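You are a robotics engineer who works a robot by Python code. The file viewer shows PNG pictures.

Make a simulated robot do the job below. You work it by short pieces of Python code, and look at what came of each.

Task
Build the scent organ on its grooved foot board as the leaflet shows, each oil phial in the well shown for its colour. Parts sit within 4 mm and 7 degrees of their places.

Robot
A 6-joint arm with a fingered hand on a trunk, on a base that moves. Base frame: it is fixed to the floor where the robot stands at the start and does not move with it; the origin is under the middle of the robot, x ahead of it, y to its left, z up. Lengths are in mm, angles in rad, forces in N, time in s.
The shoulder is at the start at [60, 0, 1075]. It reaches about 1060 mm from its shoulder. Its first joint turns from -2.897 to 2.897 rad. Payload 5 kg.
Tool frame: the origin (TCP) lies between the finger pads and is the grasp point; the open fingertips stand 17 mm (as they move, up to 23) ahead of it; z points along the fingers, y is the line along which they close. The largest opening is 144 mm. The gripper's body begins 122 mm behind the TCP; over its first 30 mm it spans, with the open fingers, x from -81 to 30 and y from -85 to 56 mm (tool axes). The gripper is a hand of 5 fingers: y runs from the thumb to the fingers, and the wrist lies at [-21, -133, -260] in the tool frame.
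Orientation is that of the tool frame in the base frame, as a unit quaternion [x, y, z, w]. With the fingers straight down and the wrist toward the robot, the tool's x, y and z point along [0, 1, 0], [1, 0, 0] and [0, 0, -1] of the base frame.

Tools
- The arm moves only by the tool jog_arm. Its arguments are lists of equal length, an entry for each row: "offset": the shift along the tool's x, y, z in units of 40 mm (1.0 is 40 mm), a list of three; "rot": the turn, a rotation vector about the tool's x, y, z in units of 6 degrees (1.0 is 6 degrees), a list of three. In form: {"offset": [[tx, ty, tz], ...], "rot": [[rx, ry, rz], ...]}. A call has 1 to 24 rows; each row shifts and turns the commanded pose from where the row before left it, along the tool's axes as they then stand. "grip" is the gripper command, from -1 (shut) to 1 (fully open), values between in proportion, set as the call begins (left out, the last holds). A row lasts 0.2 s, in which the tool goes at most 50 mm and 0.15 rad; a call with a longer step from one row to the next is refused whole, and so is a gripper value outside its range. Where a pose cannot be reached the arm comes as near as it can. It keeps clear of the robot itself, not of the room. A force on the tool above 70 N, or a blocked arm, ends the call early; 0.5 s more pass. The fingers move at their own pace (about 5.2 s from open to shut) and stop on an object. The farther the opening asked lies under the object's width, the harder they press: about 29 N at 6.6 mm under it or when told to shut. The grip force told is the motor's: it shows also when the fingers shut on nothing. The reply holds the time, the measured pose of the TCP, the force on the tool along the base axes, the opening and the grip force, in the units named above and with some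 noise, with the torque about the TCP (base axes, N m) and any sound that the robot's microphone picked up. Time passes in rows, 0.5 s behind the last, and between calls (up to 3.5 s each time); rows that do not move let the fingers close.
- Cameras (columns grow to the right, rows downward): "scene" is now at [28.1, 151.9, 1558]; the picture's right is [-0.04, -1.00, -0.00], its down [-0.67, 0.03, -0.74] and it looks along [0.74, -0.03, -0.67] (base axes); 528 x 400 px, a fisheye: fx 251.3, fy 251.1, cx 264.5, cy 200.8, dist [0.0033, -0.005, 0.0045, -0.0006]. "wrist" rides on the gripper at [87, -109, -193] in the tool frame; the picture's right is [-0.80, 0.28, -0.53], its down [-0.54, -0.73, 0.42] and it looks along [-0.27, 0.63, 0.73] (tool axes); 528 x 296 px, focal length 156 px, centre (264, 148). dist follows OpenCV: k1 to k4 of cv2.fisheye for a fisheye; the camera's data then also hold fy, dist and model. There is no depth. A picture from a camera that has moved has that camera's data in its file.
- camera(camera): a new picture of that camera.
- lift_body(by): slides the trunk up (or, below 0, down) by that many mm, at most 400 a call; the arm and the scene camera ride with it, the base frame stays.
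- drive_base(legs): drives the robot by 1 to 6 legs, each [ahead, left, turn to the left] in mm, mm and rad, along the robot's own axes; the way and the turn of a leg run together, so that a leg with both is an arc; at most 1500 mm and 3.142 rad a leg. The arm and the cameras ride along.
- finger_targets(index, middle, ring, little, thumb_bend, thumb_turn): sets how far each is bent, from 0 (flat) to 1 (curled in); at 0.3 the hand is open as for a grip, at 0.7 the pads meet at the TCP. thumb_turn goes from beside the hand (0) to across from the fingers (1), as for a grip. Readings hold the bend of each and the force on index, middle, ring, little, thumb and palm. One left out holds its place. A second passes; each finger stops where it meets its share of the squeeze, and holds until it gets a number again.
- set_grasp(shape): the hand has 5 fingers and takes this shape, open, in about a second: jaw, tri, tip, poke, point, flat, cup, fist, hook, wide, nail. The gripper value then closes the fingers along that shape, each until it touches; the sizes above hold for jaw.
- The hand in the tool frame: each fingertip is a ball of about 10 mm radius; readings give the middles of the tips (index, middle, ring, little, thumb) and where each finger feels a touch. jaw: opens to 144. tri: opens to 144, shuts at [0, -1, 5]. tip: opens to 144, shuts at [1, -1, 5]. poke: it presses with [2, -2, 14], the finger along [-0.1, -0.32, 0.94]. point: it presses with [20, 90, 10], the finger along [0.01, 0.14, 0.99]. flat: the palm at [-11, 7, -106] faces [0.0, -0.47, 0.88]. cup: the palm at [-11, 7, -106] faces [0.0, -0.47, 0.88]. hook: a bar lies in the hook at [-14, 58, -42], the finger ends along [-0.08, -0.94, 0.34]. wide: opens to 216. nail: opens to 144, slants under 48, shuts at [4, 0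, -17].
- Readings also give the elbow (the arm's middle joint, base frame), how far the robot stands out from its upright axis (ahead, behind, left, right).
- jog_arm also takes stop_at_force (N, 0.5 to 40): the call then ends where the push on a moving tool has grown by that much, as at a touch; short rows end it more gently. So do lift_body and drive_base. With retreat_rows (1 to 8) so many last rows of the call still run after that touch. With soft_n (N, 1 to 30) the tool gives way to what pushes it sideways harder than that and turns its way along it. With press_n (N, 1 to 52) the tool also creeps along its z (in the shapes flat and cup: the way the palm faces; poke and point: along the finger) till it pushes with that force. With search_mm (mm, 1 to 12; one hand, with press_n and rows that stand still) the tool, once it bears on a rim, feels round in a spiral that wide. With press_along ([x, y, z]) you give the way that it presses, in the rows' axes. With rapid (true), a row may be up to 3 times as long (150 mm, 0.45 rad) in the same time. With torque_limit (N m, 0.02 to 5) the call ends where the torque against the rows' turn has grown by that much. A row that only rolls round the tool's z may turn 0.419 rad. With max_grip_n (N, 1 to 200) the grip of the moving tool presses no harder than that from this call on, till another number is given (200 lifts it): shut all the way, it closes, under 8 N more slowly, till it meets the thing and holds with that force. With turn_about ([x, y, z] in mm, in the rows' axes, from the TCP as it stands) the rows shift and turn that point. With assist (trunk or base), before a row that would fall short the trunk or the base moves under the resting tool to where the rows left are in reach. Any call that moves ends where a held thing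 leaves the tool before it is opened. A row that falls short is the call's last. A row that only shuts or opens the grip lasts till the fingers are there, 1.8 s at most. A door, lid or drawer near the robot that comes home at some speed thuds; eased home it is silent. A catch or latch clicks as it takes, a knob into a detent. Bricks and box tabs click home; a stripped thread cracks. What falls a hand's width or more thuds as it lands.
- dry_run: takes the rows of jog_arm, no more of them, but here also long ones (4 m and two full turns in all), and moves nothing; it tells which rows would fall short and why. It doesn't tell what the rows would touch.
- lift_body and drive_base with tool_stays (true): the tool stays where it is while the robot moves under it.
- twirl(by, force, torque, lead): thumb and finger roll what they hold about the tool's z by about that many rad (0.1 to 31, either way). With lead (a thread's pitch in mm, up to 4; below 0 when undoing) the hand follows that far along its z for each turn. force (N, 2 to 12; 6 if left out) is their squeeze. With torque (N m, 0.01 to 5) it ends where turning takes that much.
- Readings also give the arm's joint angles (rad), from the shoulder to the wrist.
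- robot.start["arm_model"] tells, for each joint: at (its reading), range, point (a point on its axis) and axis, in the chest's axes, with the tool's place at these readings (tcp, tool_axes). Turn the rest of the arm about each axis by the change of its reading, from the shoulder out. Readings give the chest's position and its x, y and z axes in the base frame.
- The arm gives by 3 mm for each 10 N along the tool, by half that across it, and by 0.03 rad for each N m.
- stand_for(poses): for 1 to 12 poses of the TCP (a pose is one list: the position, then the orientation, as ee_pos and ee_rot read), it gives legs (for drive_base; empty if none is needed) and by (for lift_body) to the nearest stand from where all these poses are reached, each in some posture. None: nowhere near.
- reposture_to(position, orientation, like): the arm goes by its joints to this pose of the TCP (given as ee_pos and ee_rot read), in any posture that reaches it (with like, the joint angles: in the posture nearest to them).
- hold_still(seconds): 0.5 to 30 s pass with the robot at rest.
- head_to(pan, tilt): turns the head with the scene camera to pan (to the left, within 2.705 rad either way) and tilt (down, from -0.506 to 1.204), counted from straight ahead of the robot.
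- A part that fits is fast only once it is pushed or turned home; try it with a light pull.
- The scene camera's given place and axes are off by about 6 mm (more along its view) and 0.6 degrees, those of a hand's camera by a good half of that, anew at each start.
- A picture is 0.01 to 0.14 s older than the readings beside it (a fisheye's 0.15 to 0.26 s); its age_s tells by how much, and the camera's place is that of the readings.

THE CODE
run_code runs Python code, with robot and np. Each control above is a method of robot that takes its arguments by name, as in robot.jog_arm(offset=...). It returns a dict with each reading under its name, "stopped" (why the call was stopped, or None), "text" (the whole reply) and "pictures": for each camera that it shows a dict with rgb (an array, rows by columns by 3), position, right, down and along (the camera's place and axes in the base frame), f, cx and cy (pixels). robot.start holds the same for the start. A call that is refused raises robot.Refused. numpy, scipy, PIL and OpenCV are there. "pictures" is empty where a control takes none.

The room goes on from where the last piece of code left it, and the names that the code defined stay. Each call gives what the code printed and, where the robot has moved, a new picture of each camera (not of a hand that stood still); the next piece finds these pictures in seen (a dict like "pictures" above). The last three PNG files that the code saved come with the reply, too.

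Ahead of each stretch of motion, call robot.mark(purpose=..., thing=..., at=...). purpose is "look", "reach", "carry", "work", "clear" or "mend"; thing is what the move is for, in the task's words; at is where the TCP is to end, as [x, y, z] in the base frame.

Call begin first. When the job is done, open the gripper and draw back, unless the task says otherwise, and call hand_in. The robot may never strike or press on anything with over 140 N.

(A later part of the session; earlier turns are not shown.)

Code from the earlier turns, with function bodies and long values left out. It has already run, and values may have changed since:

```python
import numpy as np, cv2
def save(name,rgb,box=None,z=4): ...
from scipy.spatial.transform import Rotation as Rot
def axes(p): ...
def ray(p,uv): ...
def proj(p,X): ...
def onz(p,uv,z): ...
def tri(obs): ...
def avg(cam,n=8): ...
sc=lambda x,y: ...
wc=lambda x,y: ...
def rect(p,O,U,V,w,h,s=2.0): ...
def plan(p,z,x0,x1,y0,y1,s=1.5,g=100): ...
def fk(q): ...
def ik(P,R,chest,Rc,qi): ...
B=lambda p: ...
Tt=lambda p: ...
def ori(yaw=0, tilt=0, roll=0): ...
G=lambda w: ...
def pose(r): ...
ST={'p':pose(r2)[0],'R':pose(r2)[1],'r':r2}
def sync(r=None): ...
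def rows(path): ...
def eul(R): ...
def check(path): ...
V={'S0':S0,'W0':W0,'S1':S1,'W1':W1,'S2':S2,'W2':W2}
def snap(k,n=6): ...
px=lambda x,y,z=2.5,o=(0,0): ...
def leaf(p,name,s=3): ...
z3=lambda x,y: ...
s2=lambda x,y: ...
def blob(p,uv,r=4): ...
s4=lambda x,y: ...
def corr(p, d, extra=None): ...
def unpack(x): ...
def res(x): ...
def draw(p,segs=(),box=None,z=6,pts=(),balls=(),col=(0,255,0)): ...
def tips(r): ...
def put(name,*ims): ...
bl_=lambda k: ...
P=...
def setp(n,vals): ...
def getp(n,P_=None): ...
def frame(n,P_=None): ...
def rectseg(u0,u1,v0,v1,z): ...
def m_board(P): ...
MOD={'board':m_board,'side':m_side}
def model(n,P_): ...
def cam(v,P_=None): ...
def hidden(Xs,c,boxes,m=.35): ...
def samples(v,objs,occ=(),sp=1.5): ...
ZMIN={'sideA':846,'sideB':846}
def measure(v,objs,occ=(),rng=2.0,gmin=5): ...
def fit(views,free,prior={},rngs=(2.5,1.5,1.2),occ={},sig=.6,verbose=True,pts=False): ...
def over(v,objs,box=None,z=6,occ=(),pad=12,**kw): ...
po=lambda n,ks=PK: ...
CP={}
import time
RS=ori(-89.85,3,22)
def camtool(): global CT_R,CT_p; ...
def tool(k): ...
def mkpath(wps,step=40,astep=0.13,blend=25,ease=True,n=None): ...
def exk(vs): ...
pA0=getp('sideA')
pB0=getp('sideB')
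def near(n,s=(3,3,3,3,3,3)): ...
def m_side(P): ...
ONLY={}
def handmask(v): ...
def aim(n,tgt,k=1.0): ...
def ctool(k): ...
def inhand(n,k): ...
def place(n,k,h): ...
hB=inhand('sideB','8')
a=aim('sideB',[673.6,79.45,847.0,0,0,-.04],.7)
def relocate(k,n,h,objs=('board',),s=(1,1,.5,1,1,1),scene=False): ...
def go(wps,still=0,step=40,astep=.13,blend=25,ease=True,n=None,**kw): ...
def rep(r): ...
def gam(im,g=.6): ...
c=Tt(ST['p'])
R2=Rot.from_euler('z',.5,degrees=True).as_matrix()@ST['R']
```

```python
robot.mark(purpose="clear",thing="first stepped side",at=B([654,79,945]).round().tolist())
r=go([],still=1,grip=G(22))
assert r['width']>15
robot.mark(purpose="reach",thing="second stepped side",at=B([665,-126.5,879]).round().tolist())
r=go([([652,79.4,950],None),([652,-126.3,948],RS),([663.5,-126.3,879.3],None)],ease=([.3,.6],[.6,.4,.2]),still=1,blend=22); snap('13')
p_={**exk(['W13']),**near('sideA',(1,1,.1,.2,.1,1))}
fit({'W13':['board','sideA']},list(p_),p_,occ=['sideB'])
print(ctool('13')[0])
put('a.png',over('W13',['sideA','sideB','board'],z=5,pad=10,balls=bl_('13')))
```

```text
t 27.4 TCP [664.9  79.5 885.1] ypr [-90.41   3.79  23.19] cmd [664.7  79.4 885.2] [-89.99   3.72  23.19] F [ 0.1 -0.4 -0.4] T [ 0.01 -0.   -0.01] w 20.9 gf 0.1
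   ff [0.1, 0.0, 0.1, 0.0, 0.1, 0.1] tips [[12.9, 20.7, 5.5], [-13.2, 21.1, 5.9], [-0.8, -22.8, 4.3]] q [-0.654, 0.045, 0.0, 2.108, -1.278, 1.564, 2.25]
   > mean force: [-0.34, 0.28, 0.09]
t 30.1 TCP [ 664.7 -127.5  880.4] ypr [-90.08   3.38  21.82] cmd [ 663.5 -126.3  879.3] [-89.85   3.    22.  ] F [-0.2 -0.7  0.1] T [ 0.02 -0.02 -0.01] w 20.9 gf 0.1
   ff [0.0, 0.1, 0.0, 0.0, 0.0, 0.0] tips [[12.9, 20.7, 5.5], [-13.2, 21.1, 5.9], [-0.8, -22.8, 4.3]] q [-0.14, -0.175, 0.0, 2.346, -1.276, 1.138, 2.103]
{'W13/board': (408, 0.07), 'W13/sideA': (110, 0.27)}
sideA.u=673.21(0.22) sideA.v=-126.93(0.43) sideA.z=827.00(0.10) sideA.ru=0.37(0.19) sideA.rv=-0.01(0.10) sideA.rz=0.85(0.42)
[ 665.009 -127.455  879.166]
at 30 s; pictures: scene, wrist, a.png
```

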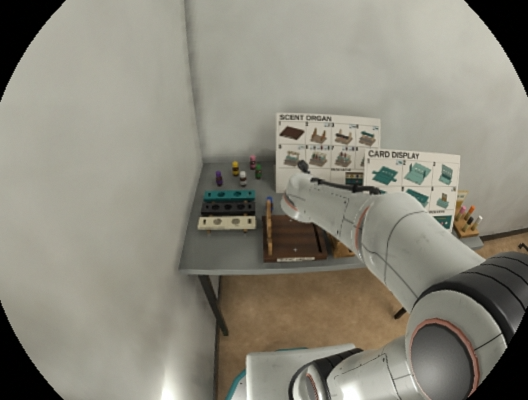

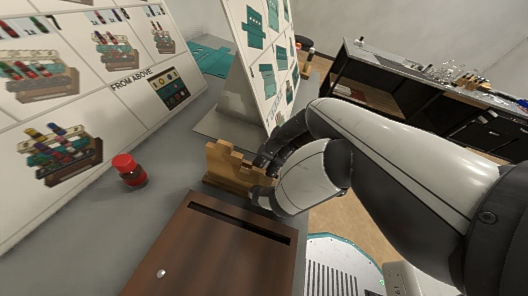

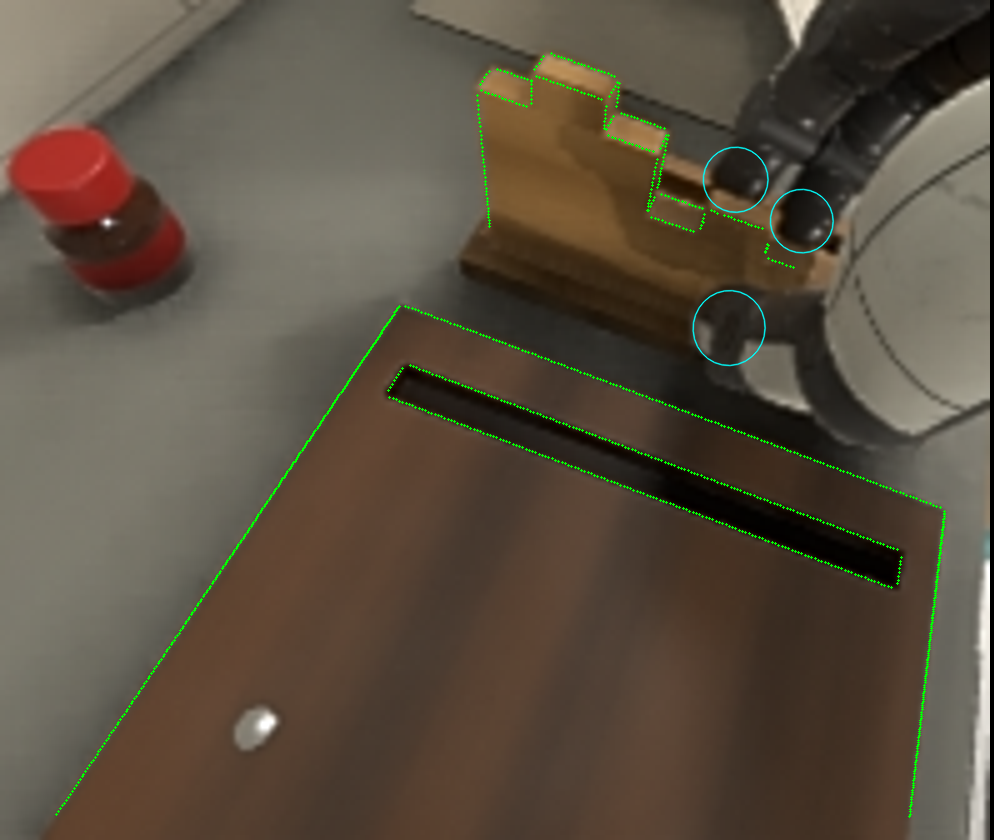

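```python
P['sb']=-.8
r=go([],still=1,grip=-1,max_grip_n=20)
assert r['grip_force']>12 and r['width']>2
robot.mark(purpose="carry",thing="second stepped side",at=B([665,-70.8,885]).round().tolist())
RS2=ori(-90.1,3.6,22.4)
r=go([([663.5,-126.3,922],None),([664.5,-70.6,922],RS2),([664.5,-70.6,902],None)],step=22,blend=14,ease=([.25,.5,.75],[.6,.35,.15]),still=2); snap('14')
ZMIN['sideA']=0
relocate('14','sideA',hB,s=(1.5,1.5,.7,2,1.5,1.5))
hA=inhand('sideA','14'); print(ctool('14')[0])
put('a.png',over('W14',['sideA','board'],box=(170,125,320,245),z=8))
put('b.png',gam(draw(cam('S14'),box=(255,195,345,270),z=10),.8))
```

```text
t 31.6 TCP [ 664.7 -127.2  880.7] ypr [-90.08   3.38  21.82] cmd [ 663.5 -126.3  879.3] [-89.85   3.    22.  ] F [-0.  -0.6 -0.1] T [ 0.03  0.03 -0.01] w 2.9 gf 20.0
   ff [10.2, 8.1, 0.0, 0.0, 18.5, 0.0] tips [[12.6, 10.1, 6.5], [-13.1, 9.7, 4.1], [0.3, -15.3, 5.1]] q [-0.141, -0.175, 0.0, 2.344, -1.276, 1.14, 2.101]
   > mean force: [-0.06, 0.3, 0.21]
   > touch: [[13.1, 3.7, 5.7], [-12.7, 2.3, 4.8], -, -, [0.1, -7.6, 5.6]]
t 34.0 TCP [663.9 -73.  900.4] ypr [-90.39   3.73  22.5 ] cmd [664.5 -70.6 902. ] [-90.1   3.6  22.4] F [ 0.1 -0.2 -1.1] T [-0.02 -0.02  0.  ] w 2.9 gf 19.9
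   ff [9.7, 8.8, 0.1, 0.0, 18.3, 0.0] tips [[12.6, 10.1, 6.5], [-13.1, 9.7, 4.1], [0.3, -15.3, 5.1]] q [-0.304, -0.173, 0.0, 2.29, -1.281, 1.314, 2.101]
   > mean force: [-0.24, 0.34, -0.75]
   > touch: [[13.1, 2.9, 6.7], [-13.0, 2.5, 5.1], -, -, [-0.2, -6.0, 5.1]]
pred [671.843 -73.35  850.24    0.29    0.5     0.344]
{'W14/board': (191, 0.06), 'W14/sideA': (123, 0.14)}
sideA.u=672.73(0.47) sideA.v=-70.57(0.46) sideA.z=849.93(0.60) sideA.ru=1.36(0.25) sideA.rv=0.16(0.37) sideA.rz=0.99(0.42)
[665.108 -72.352 901.707]
at 34 s; pictures: scene, wrist, a.png, b.png
```

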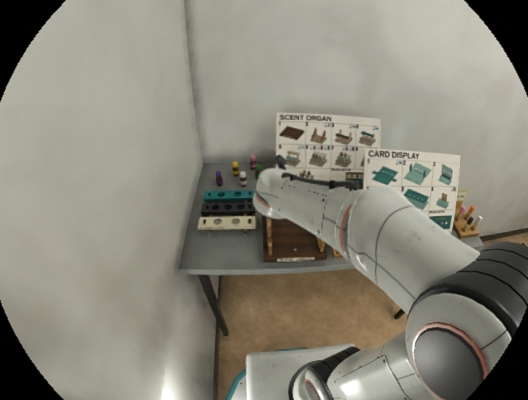

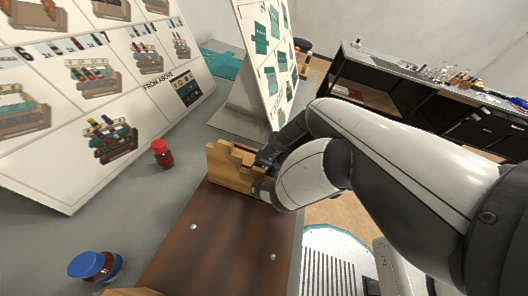

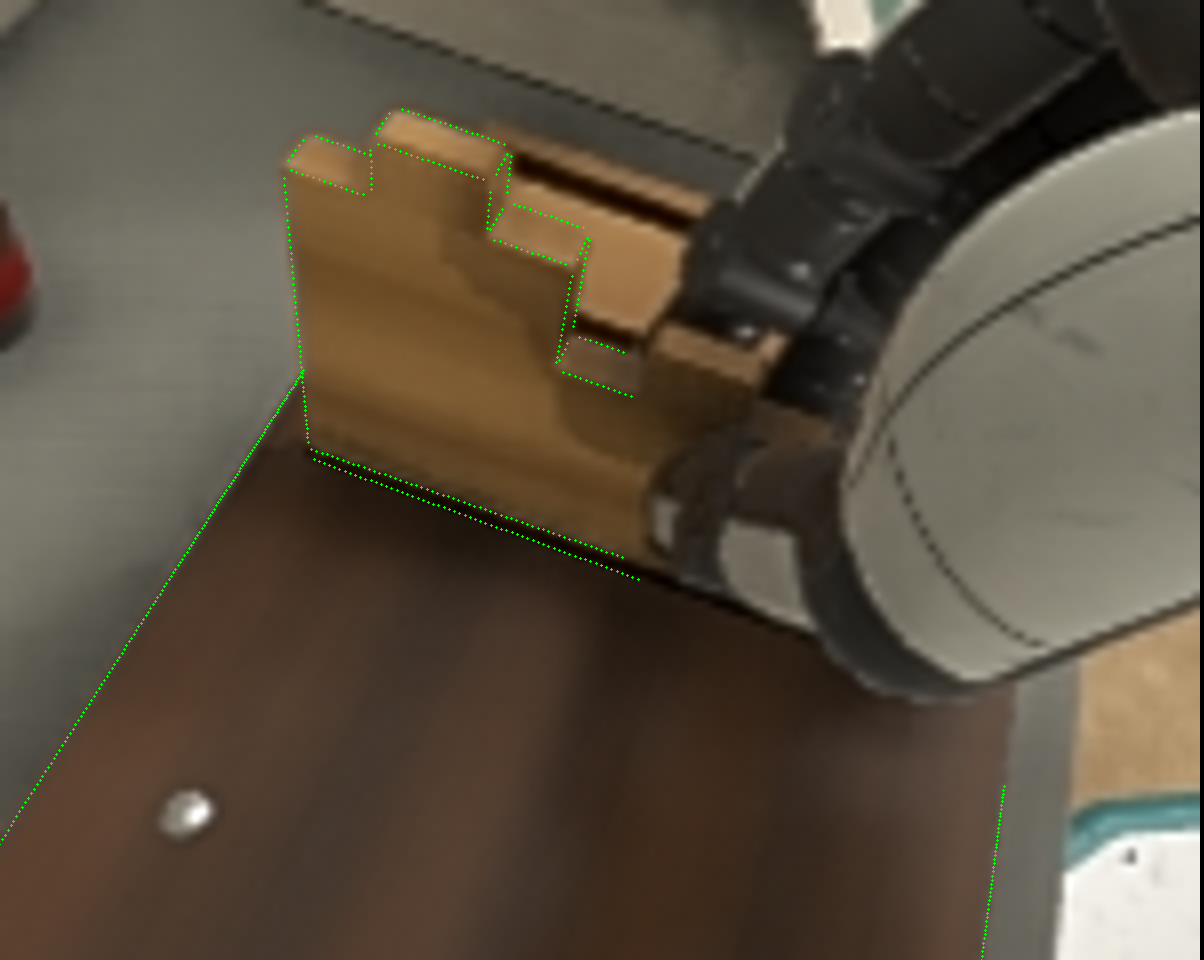

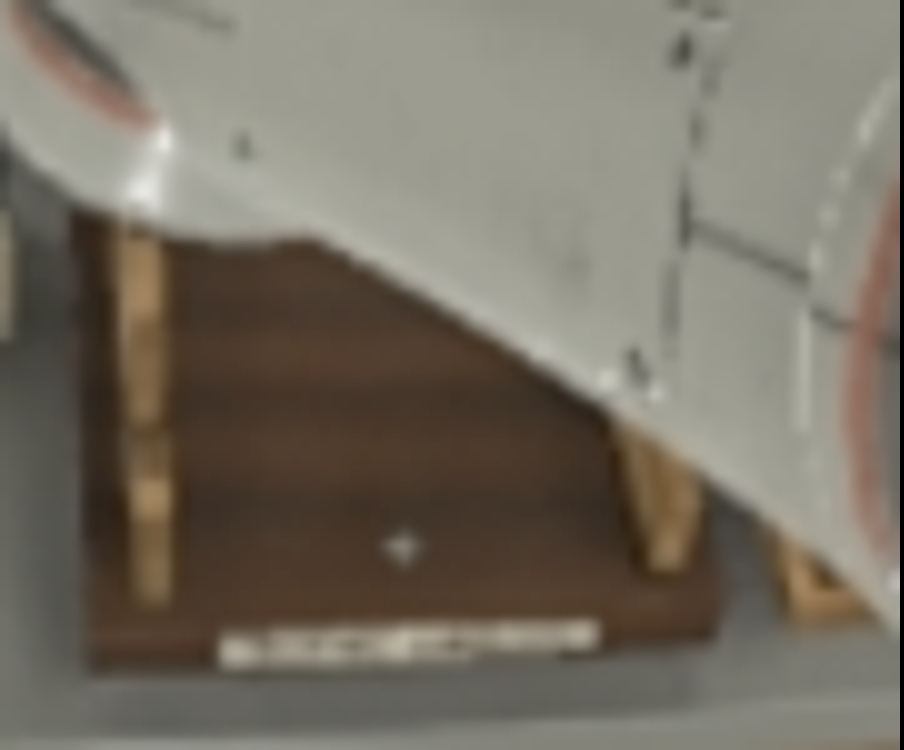

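```python
ONLY['S14']=[[(250,220),(287,222),(316,239),(333,250),(340,275),(250,275)]]
setp('sideB',[674,79.2,833.4,0,0,0]); ZMIN['sideB']=844
p_={**exk(['W14','S14']),**near('sideA',(1.5,1.5,.7,2,1.5,1.5)),**near('sideB',(.5,.5,.1,.1,.1,.3))}
fit({'W14':['board','sideA'],'S14':['board','sideA','sideB']},list(p_),p_,rngs=(1.2,1.0,1.0))
hA=inhand('sideA','14')
put('b.png',over('S14',['sideA','sideB','board'],z=12,pad=5))
a=aim('sideA',[673.6,-70.8,845.8,0,0,-.04],.85)
r=go([(a[0]+[0,0,3],a[1]),a],step=1.6,blend=0,ease=False,still=1); snap('15'); ONLY['S15']=ONLY['S14']
relocate('15','sideA',hA,s=(.6,.6,.4,.5,.4,.4),scene=True)
put('a.png',over('W15',['sideA','board'],box=(170,125,320,245),z=8))
```

```text
{'W14/board': (191, 0.05), 'W14/sideA': (125, 0.13), 'S14/board': (97, 0.19), 'S14/sideA': (15, 0.12), 'S14/sideB': (44, 0.39)}
sideA.u=672.84(0.47) sideA.v=-70.48(0.36) sideA.z=849.81(0.59) sideA.ru=1.42(0.24) sideA.rv=0.12(0.36) sideA.rz=0.93(0.31) sideB.u=674.14(0.49) sideB.v=79.35(0.38) sideB.z=833.40(0.10) sideB.ru=-0.00(0.10) sideB.rv=0.01(0.10) sideB.rz=-0.02(0.28)
t 35.0 TCP [666.1 -70.6 898. ] ypr [-90.92   4.67  22.33] cmd [665.2 -69.7 898. ] [-90.93   4.81  22.52] F [-0.8  0.6 -0.3] T [-0.01  0.02  0.  ] w 2.9 gf 19.7
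   ff [9.7, 8.8, 0.0, 0.0, 18.3, 0.1] tips [[12.6, 10.1, 6.5], [-13.1, 9.7, 4.1], [0.3, -15.3, 5.1]] q [-0.319, -0.148, 0.0, 2.281, -1.302, 1.337, 2.121]
   > touch: [[13.4, 2.9, 6.0], [-13.2, 1.9, 5.6], -, -, [-0.3, -5.5, 5.5]]
pred [674.553 -69.312 846.212   0.387   0.273   0.343]
{'W15/board': (184, 0.1), 'W15/sideA': (126, 0.14), 'S15/board': (119, 0.23), 'S15/sideA': (16, 0.21)}
sideA.u=674.59(0.31) sideA.v=-69.56(0.28) sideA.z=846.23(0.36) sideA.ru=0.27(0.21) sideA.rv=0.23(0.24) sideA.rz=0.45(0.24)
at 35 s; pictures: scene, wrist, b.png, a.png
```

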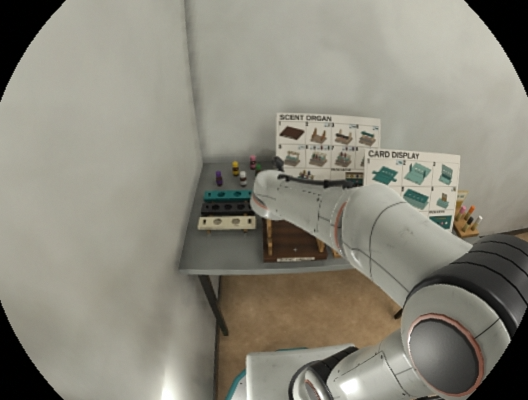

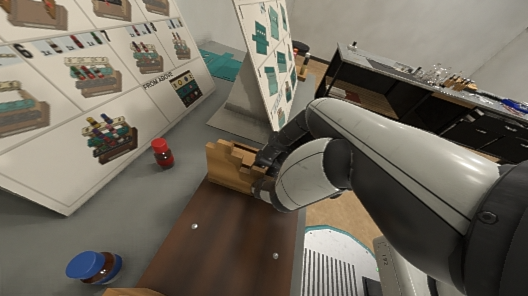

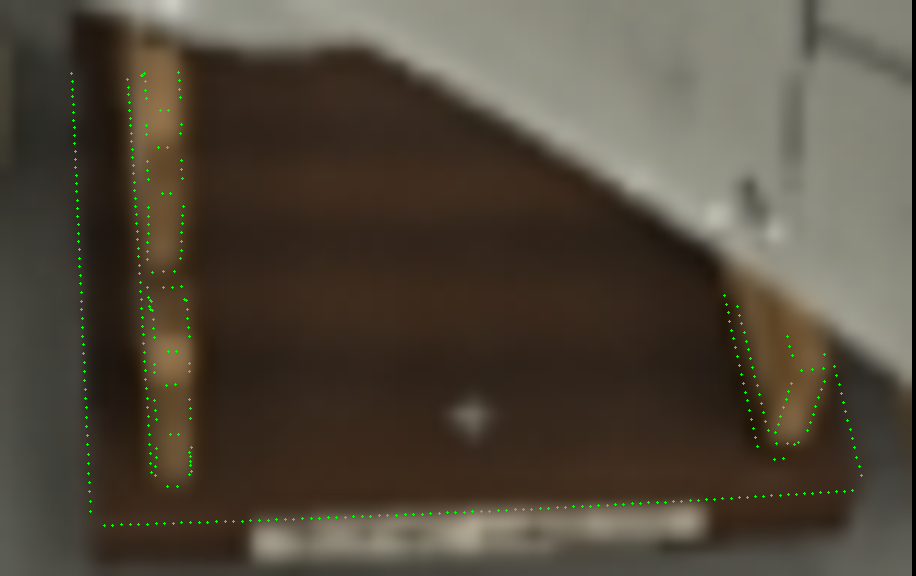

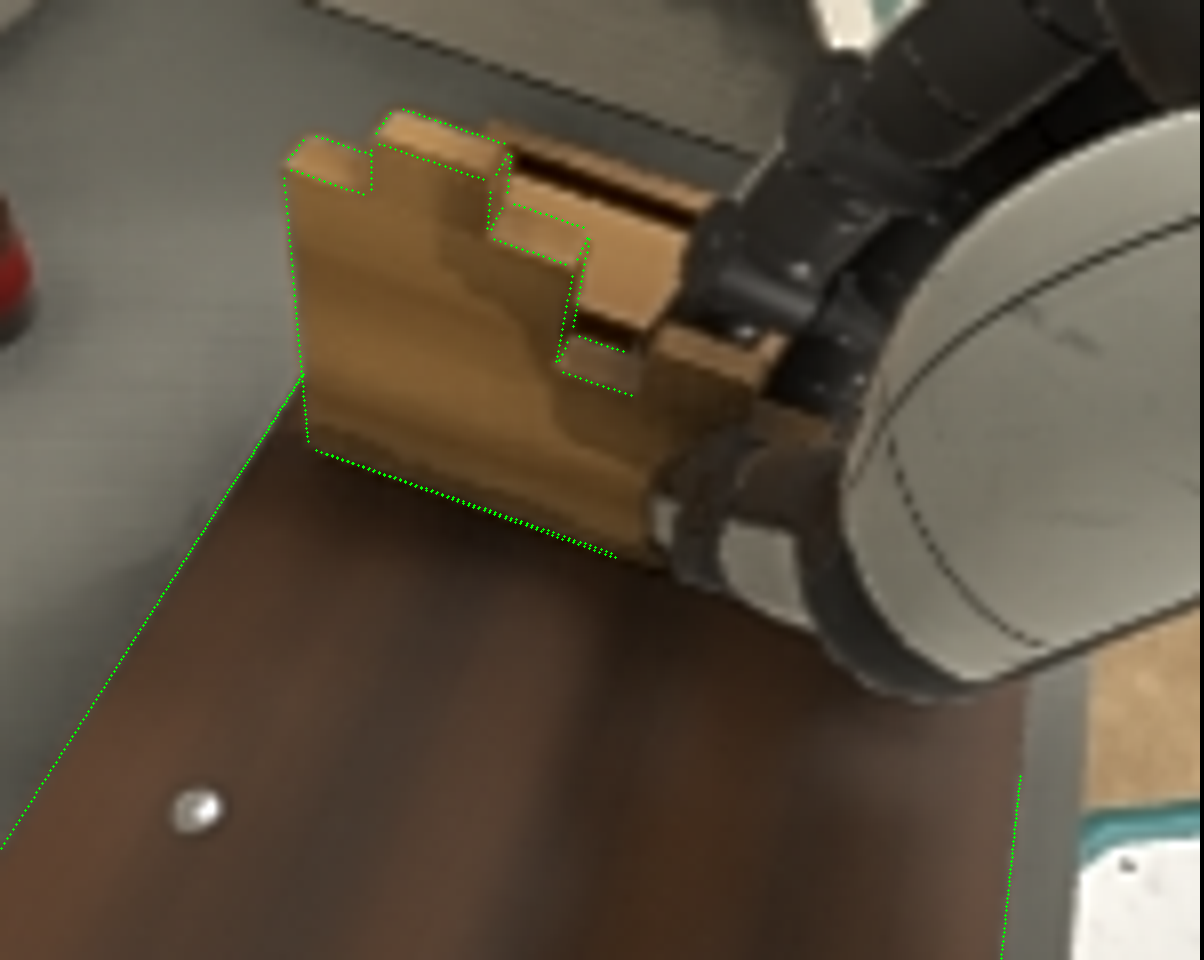

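```python
R2=Rot.from_euler('z',-.25,degrees=True).as_matrix()@ST['R']
r=go([([664.8,-71.7,897.2],R2),([664.8,-71.7,880],None)],step=2.5,blend=0,ease=([.45,.45,.4,.5,.6],[]),stop_at_force=5); snap('16',4)
ZMIN['sideA']=844
relocate('16','sideA',hA,s=(1,1,.5,1,2,1))
put('a.png',over('W16',['sideA','board'],box=(170,125,320,245),z=8))
```

```text
t 37.0 TCP [662.3 -72.  894.9] ypr [-91.49   4.56  22.45] cmd [664.8 -71.7 894.9] [-91.18   4.81  22.52] F [-3.   0.8  1.2] T [ 0.01 -0.   -0.04] w 2.9 gf 20.0
   ff [11.0, 8.1, 0.0, 0.0, 20.1, 0.0] tips [[12.6, 10.1, 6.5], [-13.1, 9.7, 4.1], [-0.3, -14.0, 3.2]] q [-0.318, -0.143, 0.0, 2.286, -1.302, 1.335, 2.135]
   > touch: [[12.7, 3.1, 4.7], [-13.3, 1.8, 5.3], -, -, [0.1, -5.4, 4.6]]
   > stopped in row 8: the force on the tool changed by as much as was asked; the commanded pose now lies on the row's line, as far along as the tool got
pred [672.791 -71.159 842.913   0.466   0.27   -0.248]
{'W16/board': (190, 0.07), 'W16/sideA': (109, 0.14)}
sideA.u=674.03(0.44) sideA.v=-70.59(0.55) sideA.z=843.24(0.45) sideA.ru=2.19(0.34) sideA.rv=-1.57(0.36) sideA.rz=0.44(0.44)
at 37 s; pictures: scene, wrist, a.png
```

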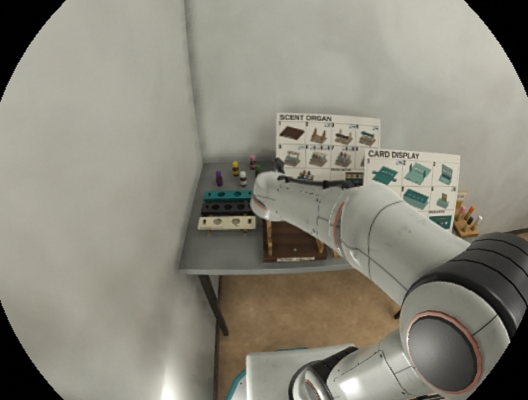

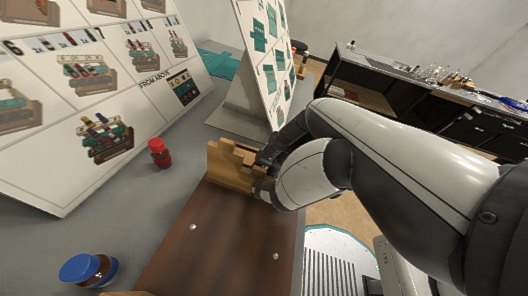

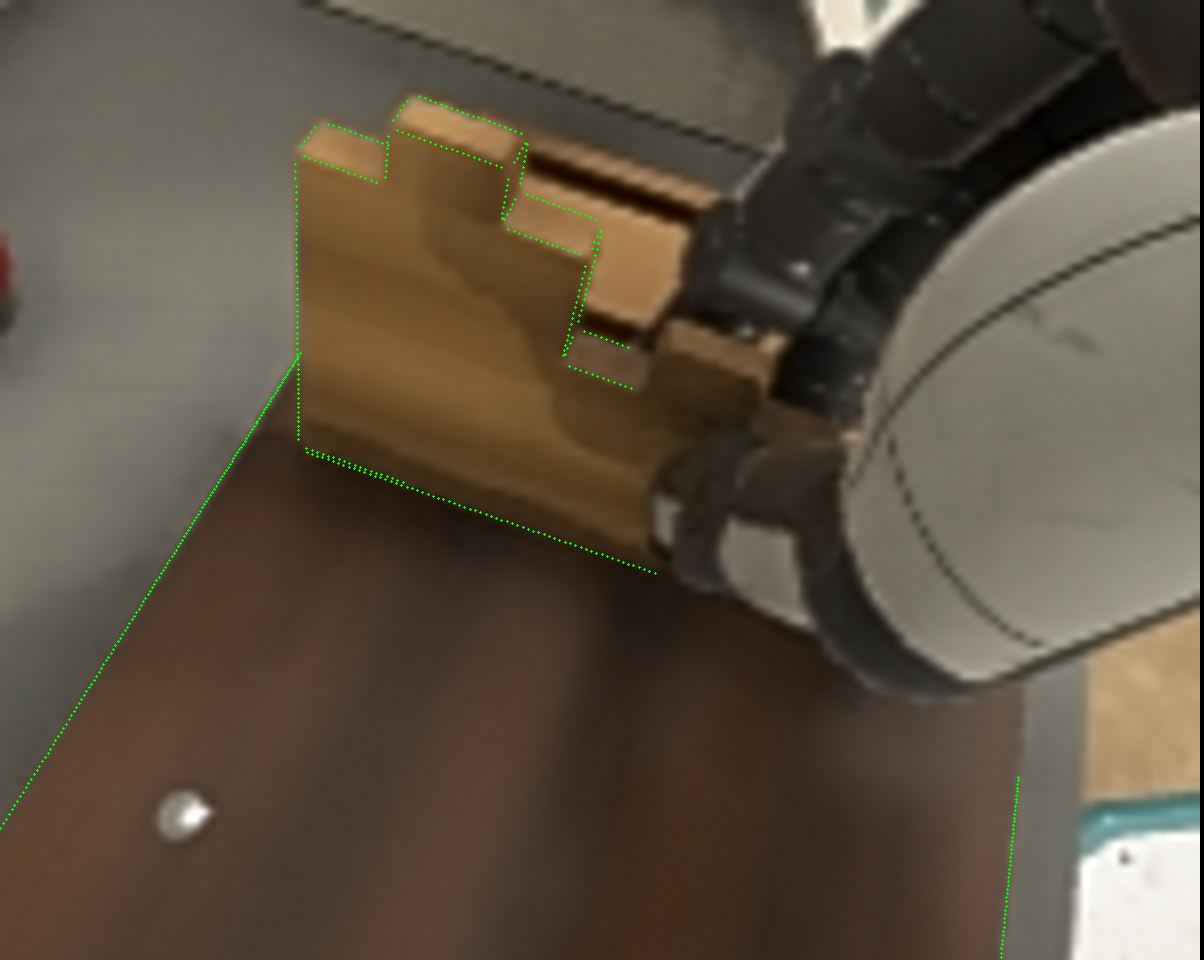

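```python
R2=Rot.from_euler('z',-.3,degrees=True).as_matrix()@ST['R']
r=go([([662.4,-72.2,895.9],R2),([662.4,-72.2,880],None)],step=2.5,blend=0,ease=([.55,.55,.3,.4,.6],[]),stop_at_force=6); snap('17',4)
relocate('17','sideA',hA,s=(1,1,.5,2,2,1))
put('a.png',over('W17',['sideA','board'],box=(170,125,320,245),z=8))
```

```text
t 39.7 TCP [664.  -71.7 887.5] ypr [-91.51   4.67  22.33] cmd [662.4 -72.2 887.5] [-91.48   4.81  22.52] F [1.2 1.3 1.2] T [ 0.04  0.04 -0.06] w 1.5 gf 19.8
   ff [10.7, 8.2, 0.1, 0.0, 19.8, 0.0] tips [[14.5, 9.7, 6.7], [-10.9, 9.3, 5.8], [1.4, -13.6, 4.2]] q [-0.318, -0.133, 0.0, 2.297, -1.304, 1.321, 2.157]
   > touch: [[13.7, 2.8, 6.0], [-10.8, 3.2, 5.2], -, -, [0.0, -5.8, 5.2]]
   > stopped in row 11: the force on the tool changed by as much as was asked; the commanded pose now lies on the row's line, as far along as the tool got
pred [672.388 -71.426 835.142   0.347   0.205  -0.286]
{'W17/board': (192, 0.07), 'W17/sideA': (93, 0.13)}
sideA.u=673.38(0.51) sideA.v=-70.92(0.75) sideA.z=835.24(0.46) sideA.ru=2.10(0.66) sideA.rv=-0.05(0.43) sideA.rz=-0.08(0.50)
at 40 s; pictures: scene, wrist, a.png
```

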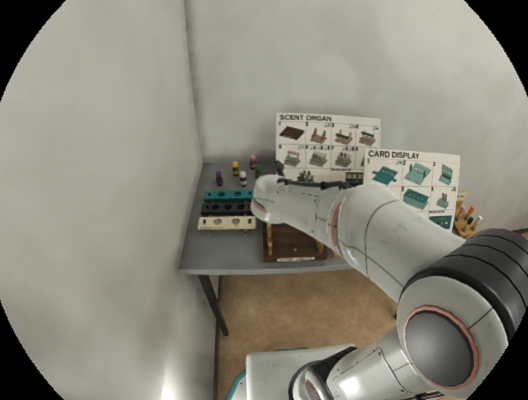

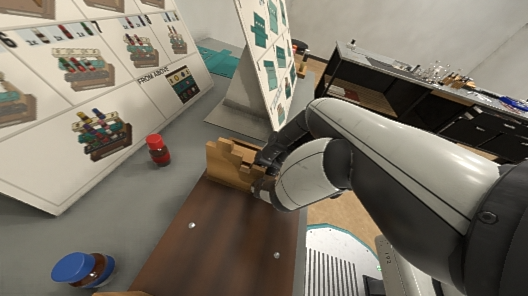

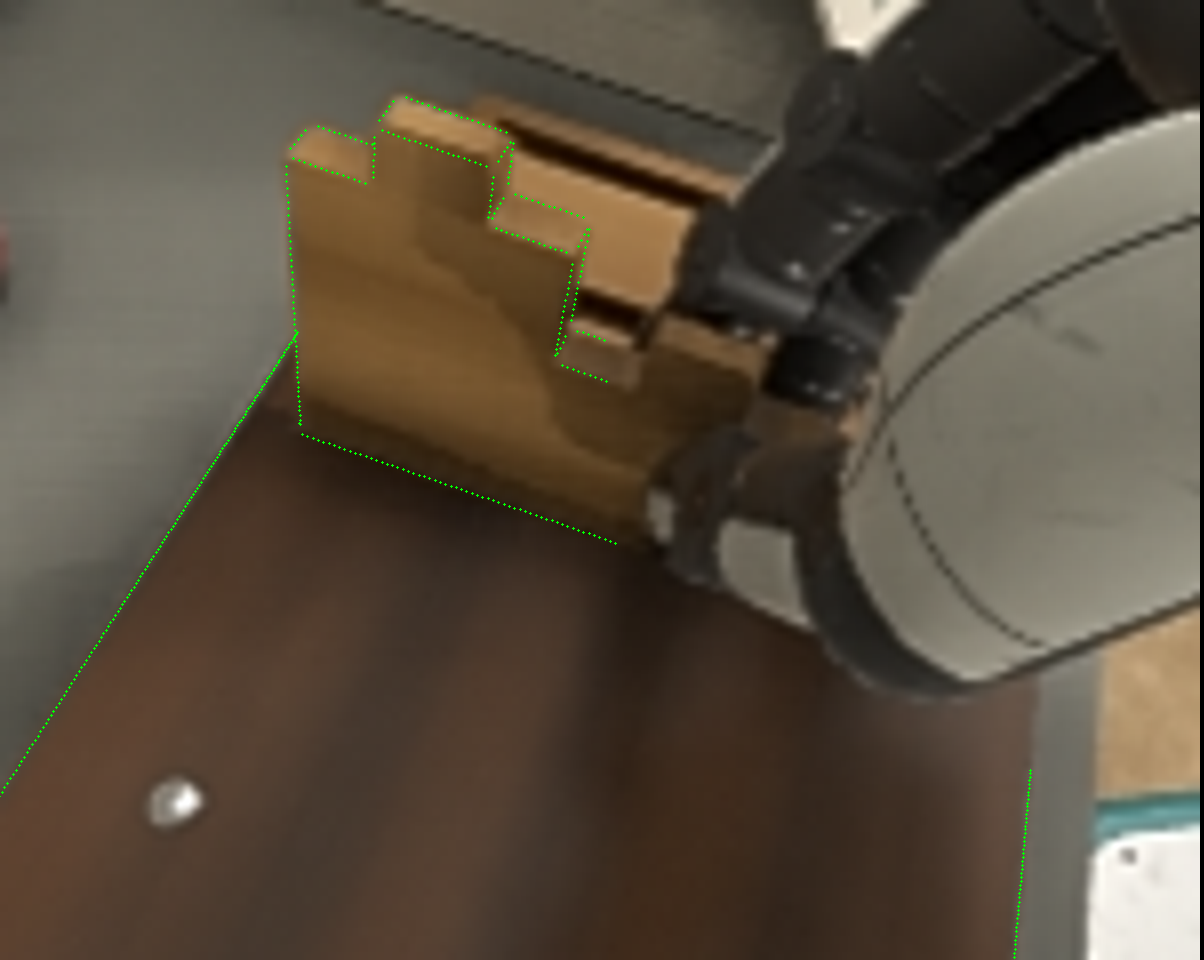

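```python
def tplan(v,z,u0,u1,v0,v1,s=4,g=20,gm=.75):
    im=gam(rect(cam(v),B([u1,v1,z]),B([0,-1,0]),B([-1,0,0]),v1-v0,u1-u0,s),gm).copy()
    for x in np.arange(np.ceil((u0+1)/g)*g,u1,g):
        r_=int((u1-x)*s); im[r_,::8]=(255,255,0); cv2.putText(im,str(int(x)),(2,r_-2),0,.4,(255,255,0),1)
    for y in np.arange(np.ceil((v0+1)/g)*g,v1,g):
        c_=int((v1-y)*s); im[::8,c_]=(255,255,0); cv2.putText(im,str(int(y)),(c_+2,12),0,.4,(255,255,0),1)
    return im
for nm,a,b in [('cream slotR',px(224,221),(199,217.5)),('teal slotR',px(330,170),(116.5,186)),('black slotR',px(283,193),(157,201.5))]:
    X_,e=tri([(cam('W1'),a),(cam('W8'),b)]); print(nm,Tt(X_),e)
put('a.png',tplan('W12',843,690,900,100,340,5))
put('b.png',tplan('W1',843,690,900,100,340,5))
put('c.png',gam(draw(cam('W12'),box=(0,150,240,296),z=5),.75))
```

```text
cream slotR [732.048 139.467 846.788] [0.013751819287864184, 0.013751819287831184]
teal slotR [869.135 138.865 845.342] [0.3164989531076575, 0.3164989531074683]
black slotR [801.558 139.078 845.546] [0.029798259571335722, 0.02979825957116433]
at 40 s; pictures: a.png, b.png, c.png
```

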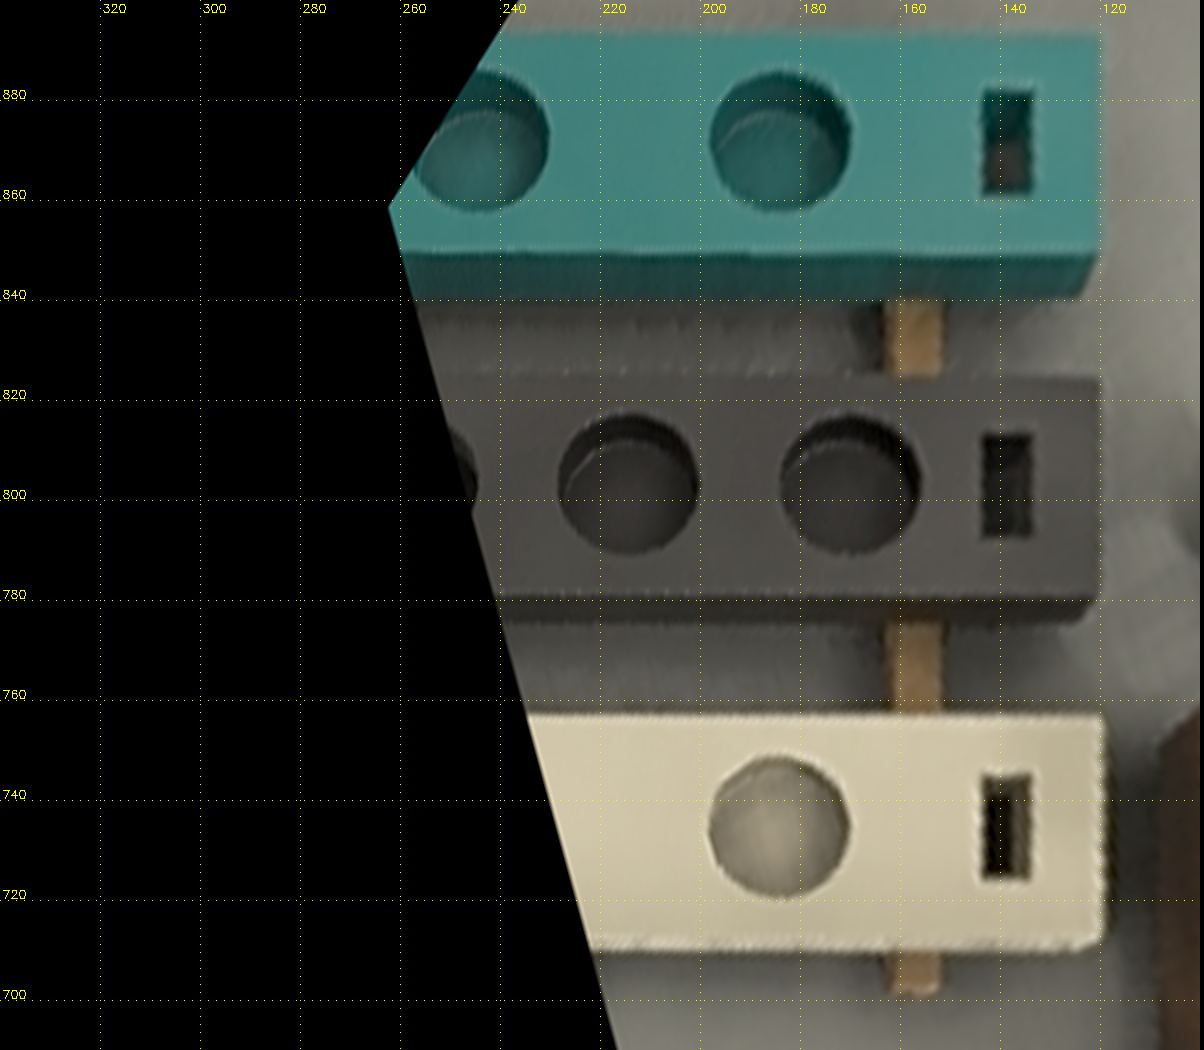

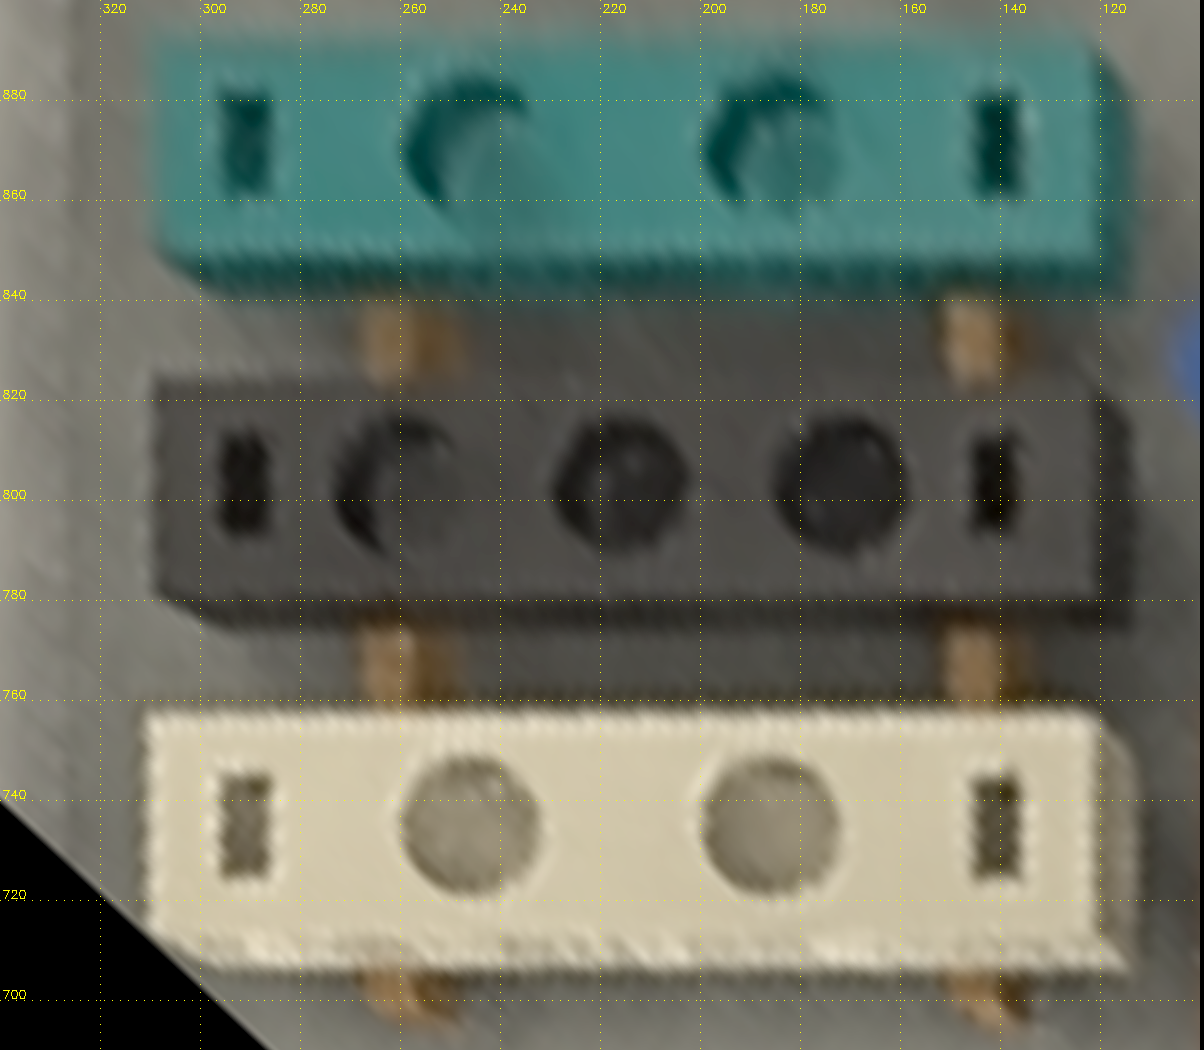

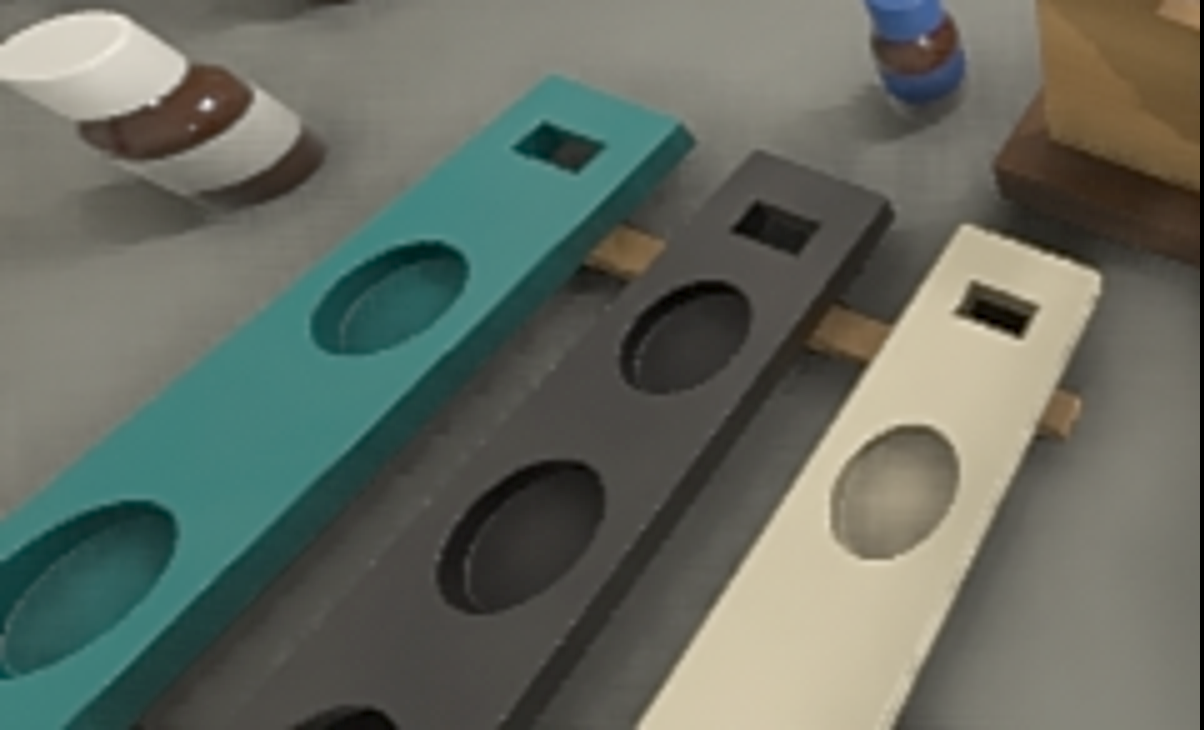

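```python
P.update({'hW':44,'hL':188,'hT':11,'ml':21,'mw':9.6,'ms':150,'wr':14,'w3':44,'w2':30})
def circ(cu,cv,r_,z,n=16):
    t=np.arange(n+1)*2*np.pi/n; r2_=r_*1.013; p=np.c_[cu+r2_*np.cos(t),cv+r2_*np.sin(t),np.full(n+1,z)]; return [(tuple(p[i]),tuple(p[i+1])) for i in range(n)]
def m_shelf(P,ws):
    a,b,T=P['hW']/2,P['hL']/2,P['hT']; S=rectseg(-a,a,-b,b,0)+rectseg(-a,a,-b,b,-T)+[((x,y,0),(x,y,-T)) for x in(-a,a) for y in(-b,b)]
    for sg in (1,-1): S+=rectseg(-P['ml']/2,P['ml']/2,sg*P['ms']/2-P['mw']/2,sg*P['ms']/2+P['mw']/2,0)
    for w in ws: S+=circ(0,w,P['wr'],0)
    return S,[((-a,-b,-T),(a,b,0))]
MOD['black']=lambda P:m_shelf(P,[-P['w3'],0,P['w3']]); MOD['teal']=MOD['cream']=lambda P:m_shelf(P,[-P['w2'],P['w2']])
setp('black',[801.3,214.3,845.5,0,0,0]);setp('teal',[869.3,214.3,845.5,0,0,0]);setp('cream',[733.3,214.3,845.5,0,0,0])
SH=['black','teal','cream']
# keep the sides' poses of those moments as separate models
for nm,pp in [('sideA0',pA0),('sideB0',pB0),('sideB8',[670.9,76.3,859.4,.8,.9,.4]),('sideB12',[674.3,78.5,833.9,.8,0,.3])]: setp(nm,pp)
ZMIN.update({'sideA0':843,'sideB0':843})
vv={v:['board','sideA0','sideB0'] for v in ['W1','W2','W3','W4','W5']}; vv.update({v:['board'] for v in ['W0','S0','S2','W8','W12','W7','W13']})
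for v in ['W0','W1','W2','W3','S2','W8','W12']: vv[v]=vv[v]+SH
OCC={'W8':['sideB8'],'W12':['sideB12']}
frs=sum([po(n,['u','v','z','rz']) for n in SH],[])
pr={**CP,**exk(list(vv))}
t0=time.time()
fit(vv,list(pr)+frs+['hW','hL','hT','ml','mw','ms','wr','w3','w2']+po('sideA0',['u','v','z','rz'])+po('sideB0',['u','v','z','rz'])+po('board',['u','v','z','rz'])+['bLu','bLv','gl','gw','gs']+[k for k in P if '@' in k],pr,occ=OCC,pts=True,rngs=(1.8,1.2))
print(time.time()-t0)
put('a.png',gam(draw(cam('S3'),box=(335,160,395,225),z=10,balls=bl_('3')),.6),gam(draw(cam('S4'),box=(315,165,375,225),z=10,balls=bl_('4')),.6))
put('b.png',gam(draw(cam('W3'),box=(235,90,345,225),z=8,balls=bl_('3')),.5))
put('c.png',gam(draw(cam('S2'),box=(375,150,455,245),z=10,balls=bl_('2')),.5))
```

```text
{'W1/board': (366, 0.08), 'W1/sideA0': (92, 0.14), 'W1/sideB0': (94, 0.17), 'W1/black': (247, 0.11), 'W1/teal': (223, 0.13), 'W1/cream': (293, 0.11), 'W2/board': (473, 0.11), 'W2/sideA0': (118, 0.2), 'W2/sideB0': (107, 0.18), 'W2/black': (234, 0.06), 'W2/teal': (167, 0.08), 'W2/cream': (258, 0.13), 'W3/board': (586, 0.1), 'W3/sideA0': (111, 0.16), 'W3/sideB0': (110, 0.16), 'W3/black': (68, 0.12), 'W3/teal': (107, 0.09), 'W3/cream': (66, 0.13), 'W4/board': (305, 0.08), 'W4/sideA0': (87, 0.19), 'W4/sideB0': (106, 0.17), 'W5/board': (328, 0.09), 'W5/sideA0': (158, 0.2), 'W5/sideB0': (95, 0.15), 'W0/board': (275, 0.09), 'W0/black': (227, 0.12), 'W0/teal': (170, 0.11), 'W0/cream': (261, 0.17), 'S0/board': (161, 0.13), 'S2/board': (210, 0.16), 'S2/black': (150, 0.16), 'S2/teal': (130, 0.1), 'S2/cream': (164, 0.18), 'W8/board': (173, 0.11), 'W8/black': (420, 0.08), 'W8/teal': (448, 0.11), 'W8/cream': (336, 0.11), 'W12/board': (137, 0.1), 'W12/black': (447, 0.07), 'W12/teal': (467, 0.1), 'W12/cream': (347, 0.09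), 'W7/board': (387, 0.08), 'W13/board': (409, 0.06)}
W0_=0.61(0.76) S0_=7.56(2.04) W1_=4.02(0.74) S1_=-3.96(2.19) W2_=5.44(1.44) S2_=-7.44(2.88) W3_=-3.35(1.22) S3_=-0.99(2.86) W4_=-0.26(1.14) S4_=2.67(2.84) W5_=-1.52(1.38) S5_=-6.95(1.67) W6_=-2.93(1.64) S6_=-1.74(2.68) W7_=-0.40(0.16) S7_=-0.60(0.49) W8_=-0.51(0.16) S8_=-0.53(0.49) black.u=801.08(0.87) black.v=214.23(0.74) black.z=844.49(1.49) black.rz=-0.01(0.11) teal.u=869.18(0.91) teal.v=214.31(0.77) teal.z=844.18(1.49) teal.rz=-0.03(0.12) cream.u=733.01(0.85) cream.v=213.99(0.73) cream.z=844.73(1.48) cream.rz=0.02(0.11) hW=44.15(0.09) hL=187.59(0.33) hT=13.33(0.11) ml=20.71(0.28) mw=9.92(0.16) ms=149.99(0.30) wr=14.05(0.04) w3=44.03(0.15) w2=29.91(0.08) sideA0.u=672.79(0.46) sideA0.v=-126.51(0.49) sideA0.z=826.78(1.49) sideA0.rz=0.17(0.15) sideB0.u=672.92(0.43) sideB0.v=-170.51(0.49) sideB0.z=826.53(1.49) sideB0.rz=0.12(0.18) board.u=672.84(0.59) board.v=4.22(0.54) board.z=842.50(1.47) board.rz=0.06(0.09) bLu=172.34(0.24) bLv=189.91(0.27) gl=150.87(0.33) gw=9.67(0.05) gs=150.07(0.21)
16.816732168197632
at 40 s; pictures: a.png, b.png, c.png
```

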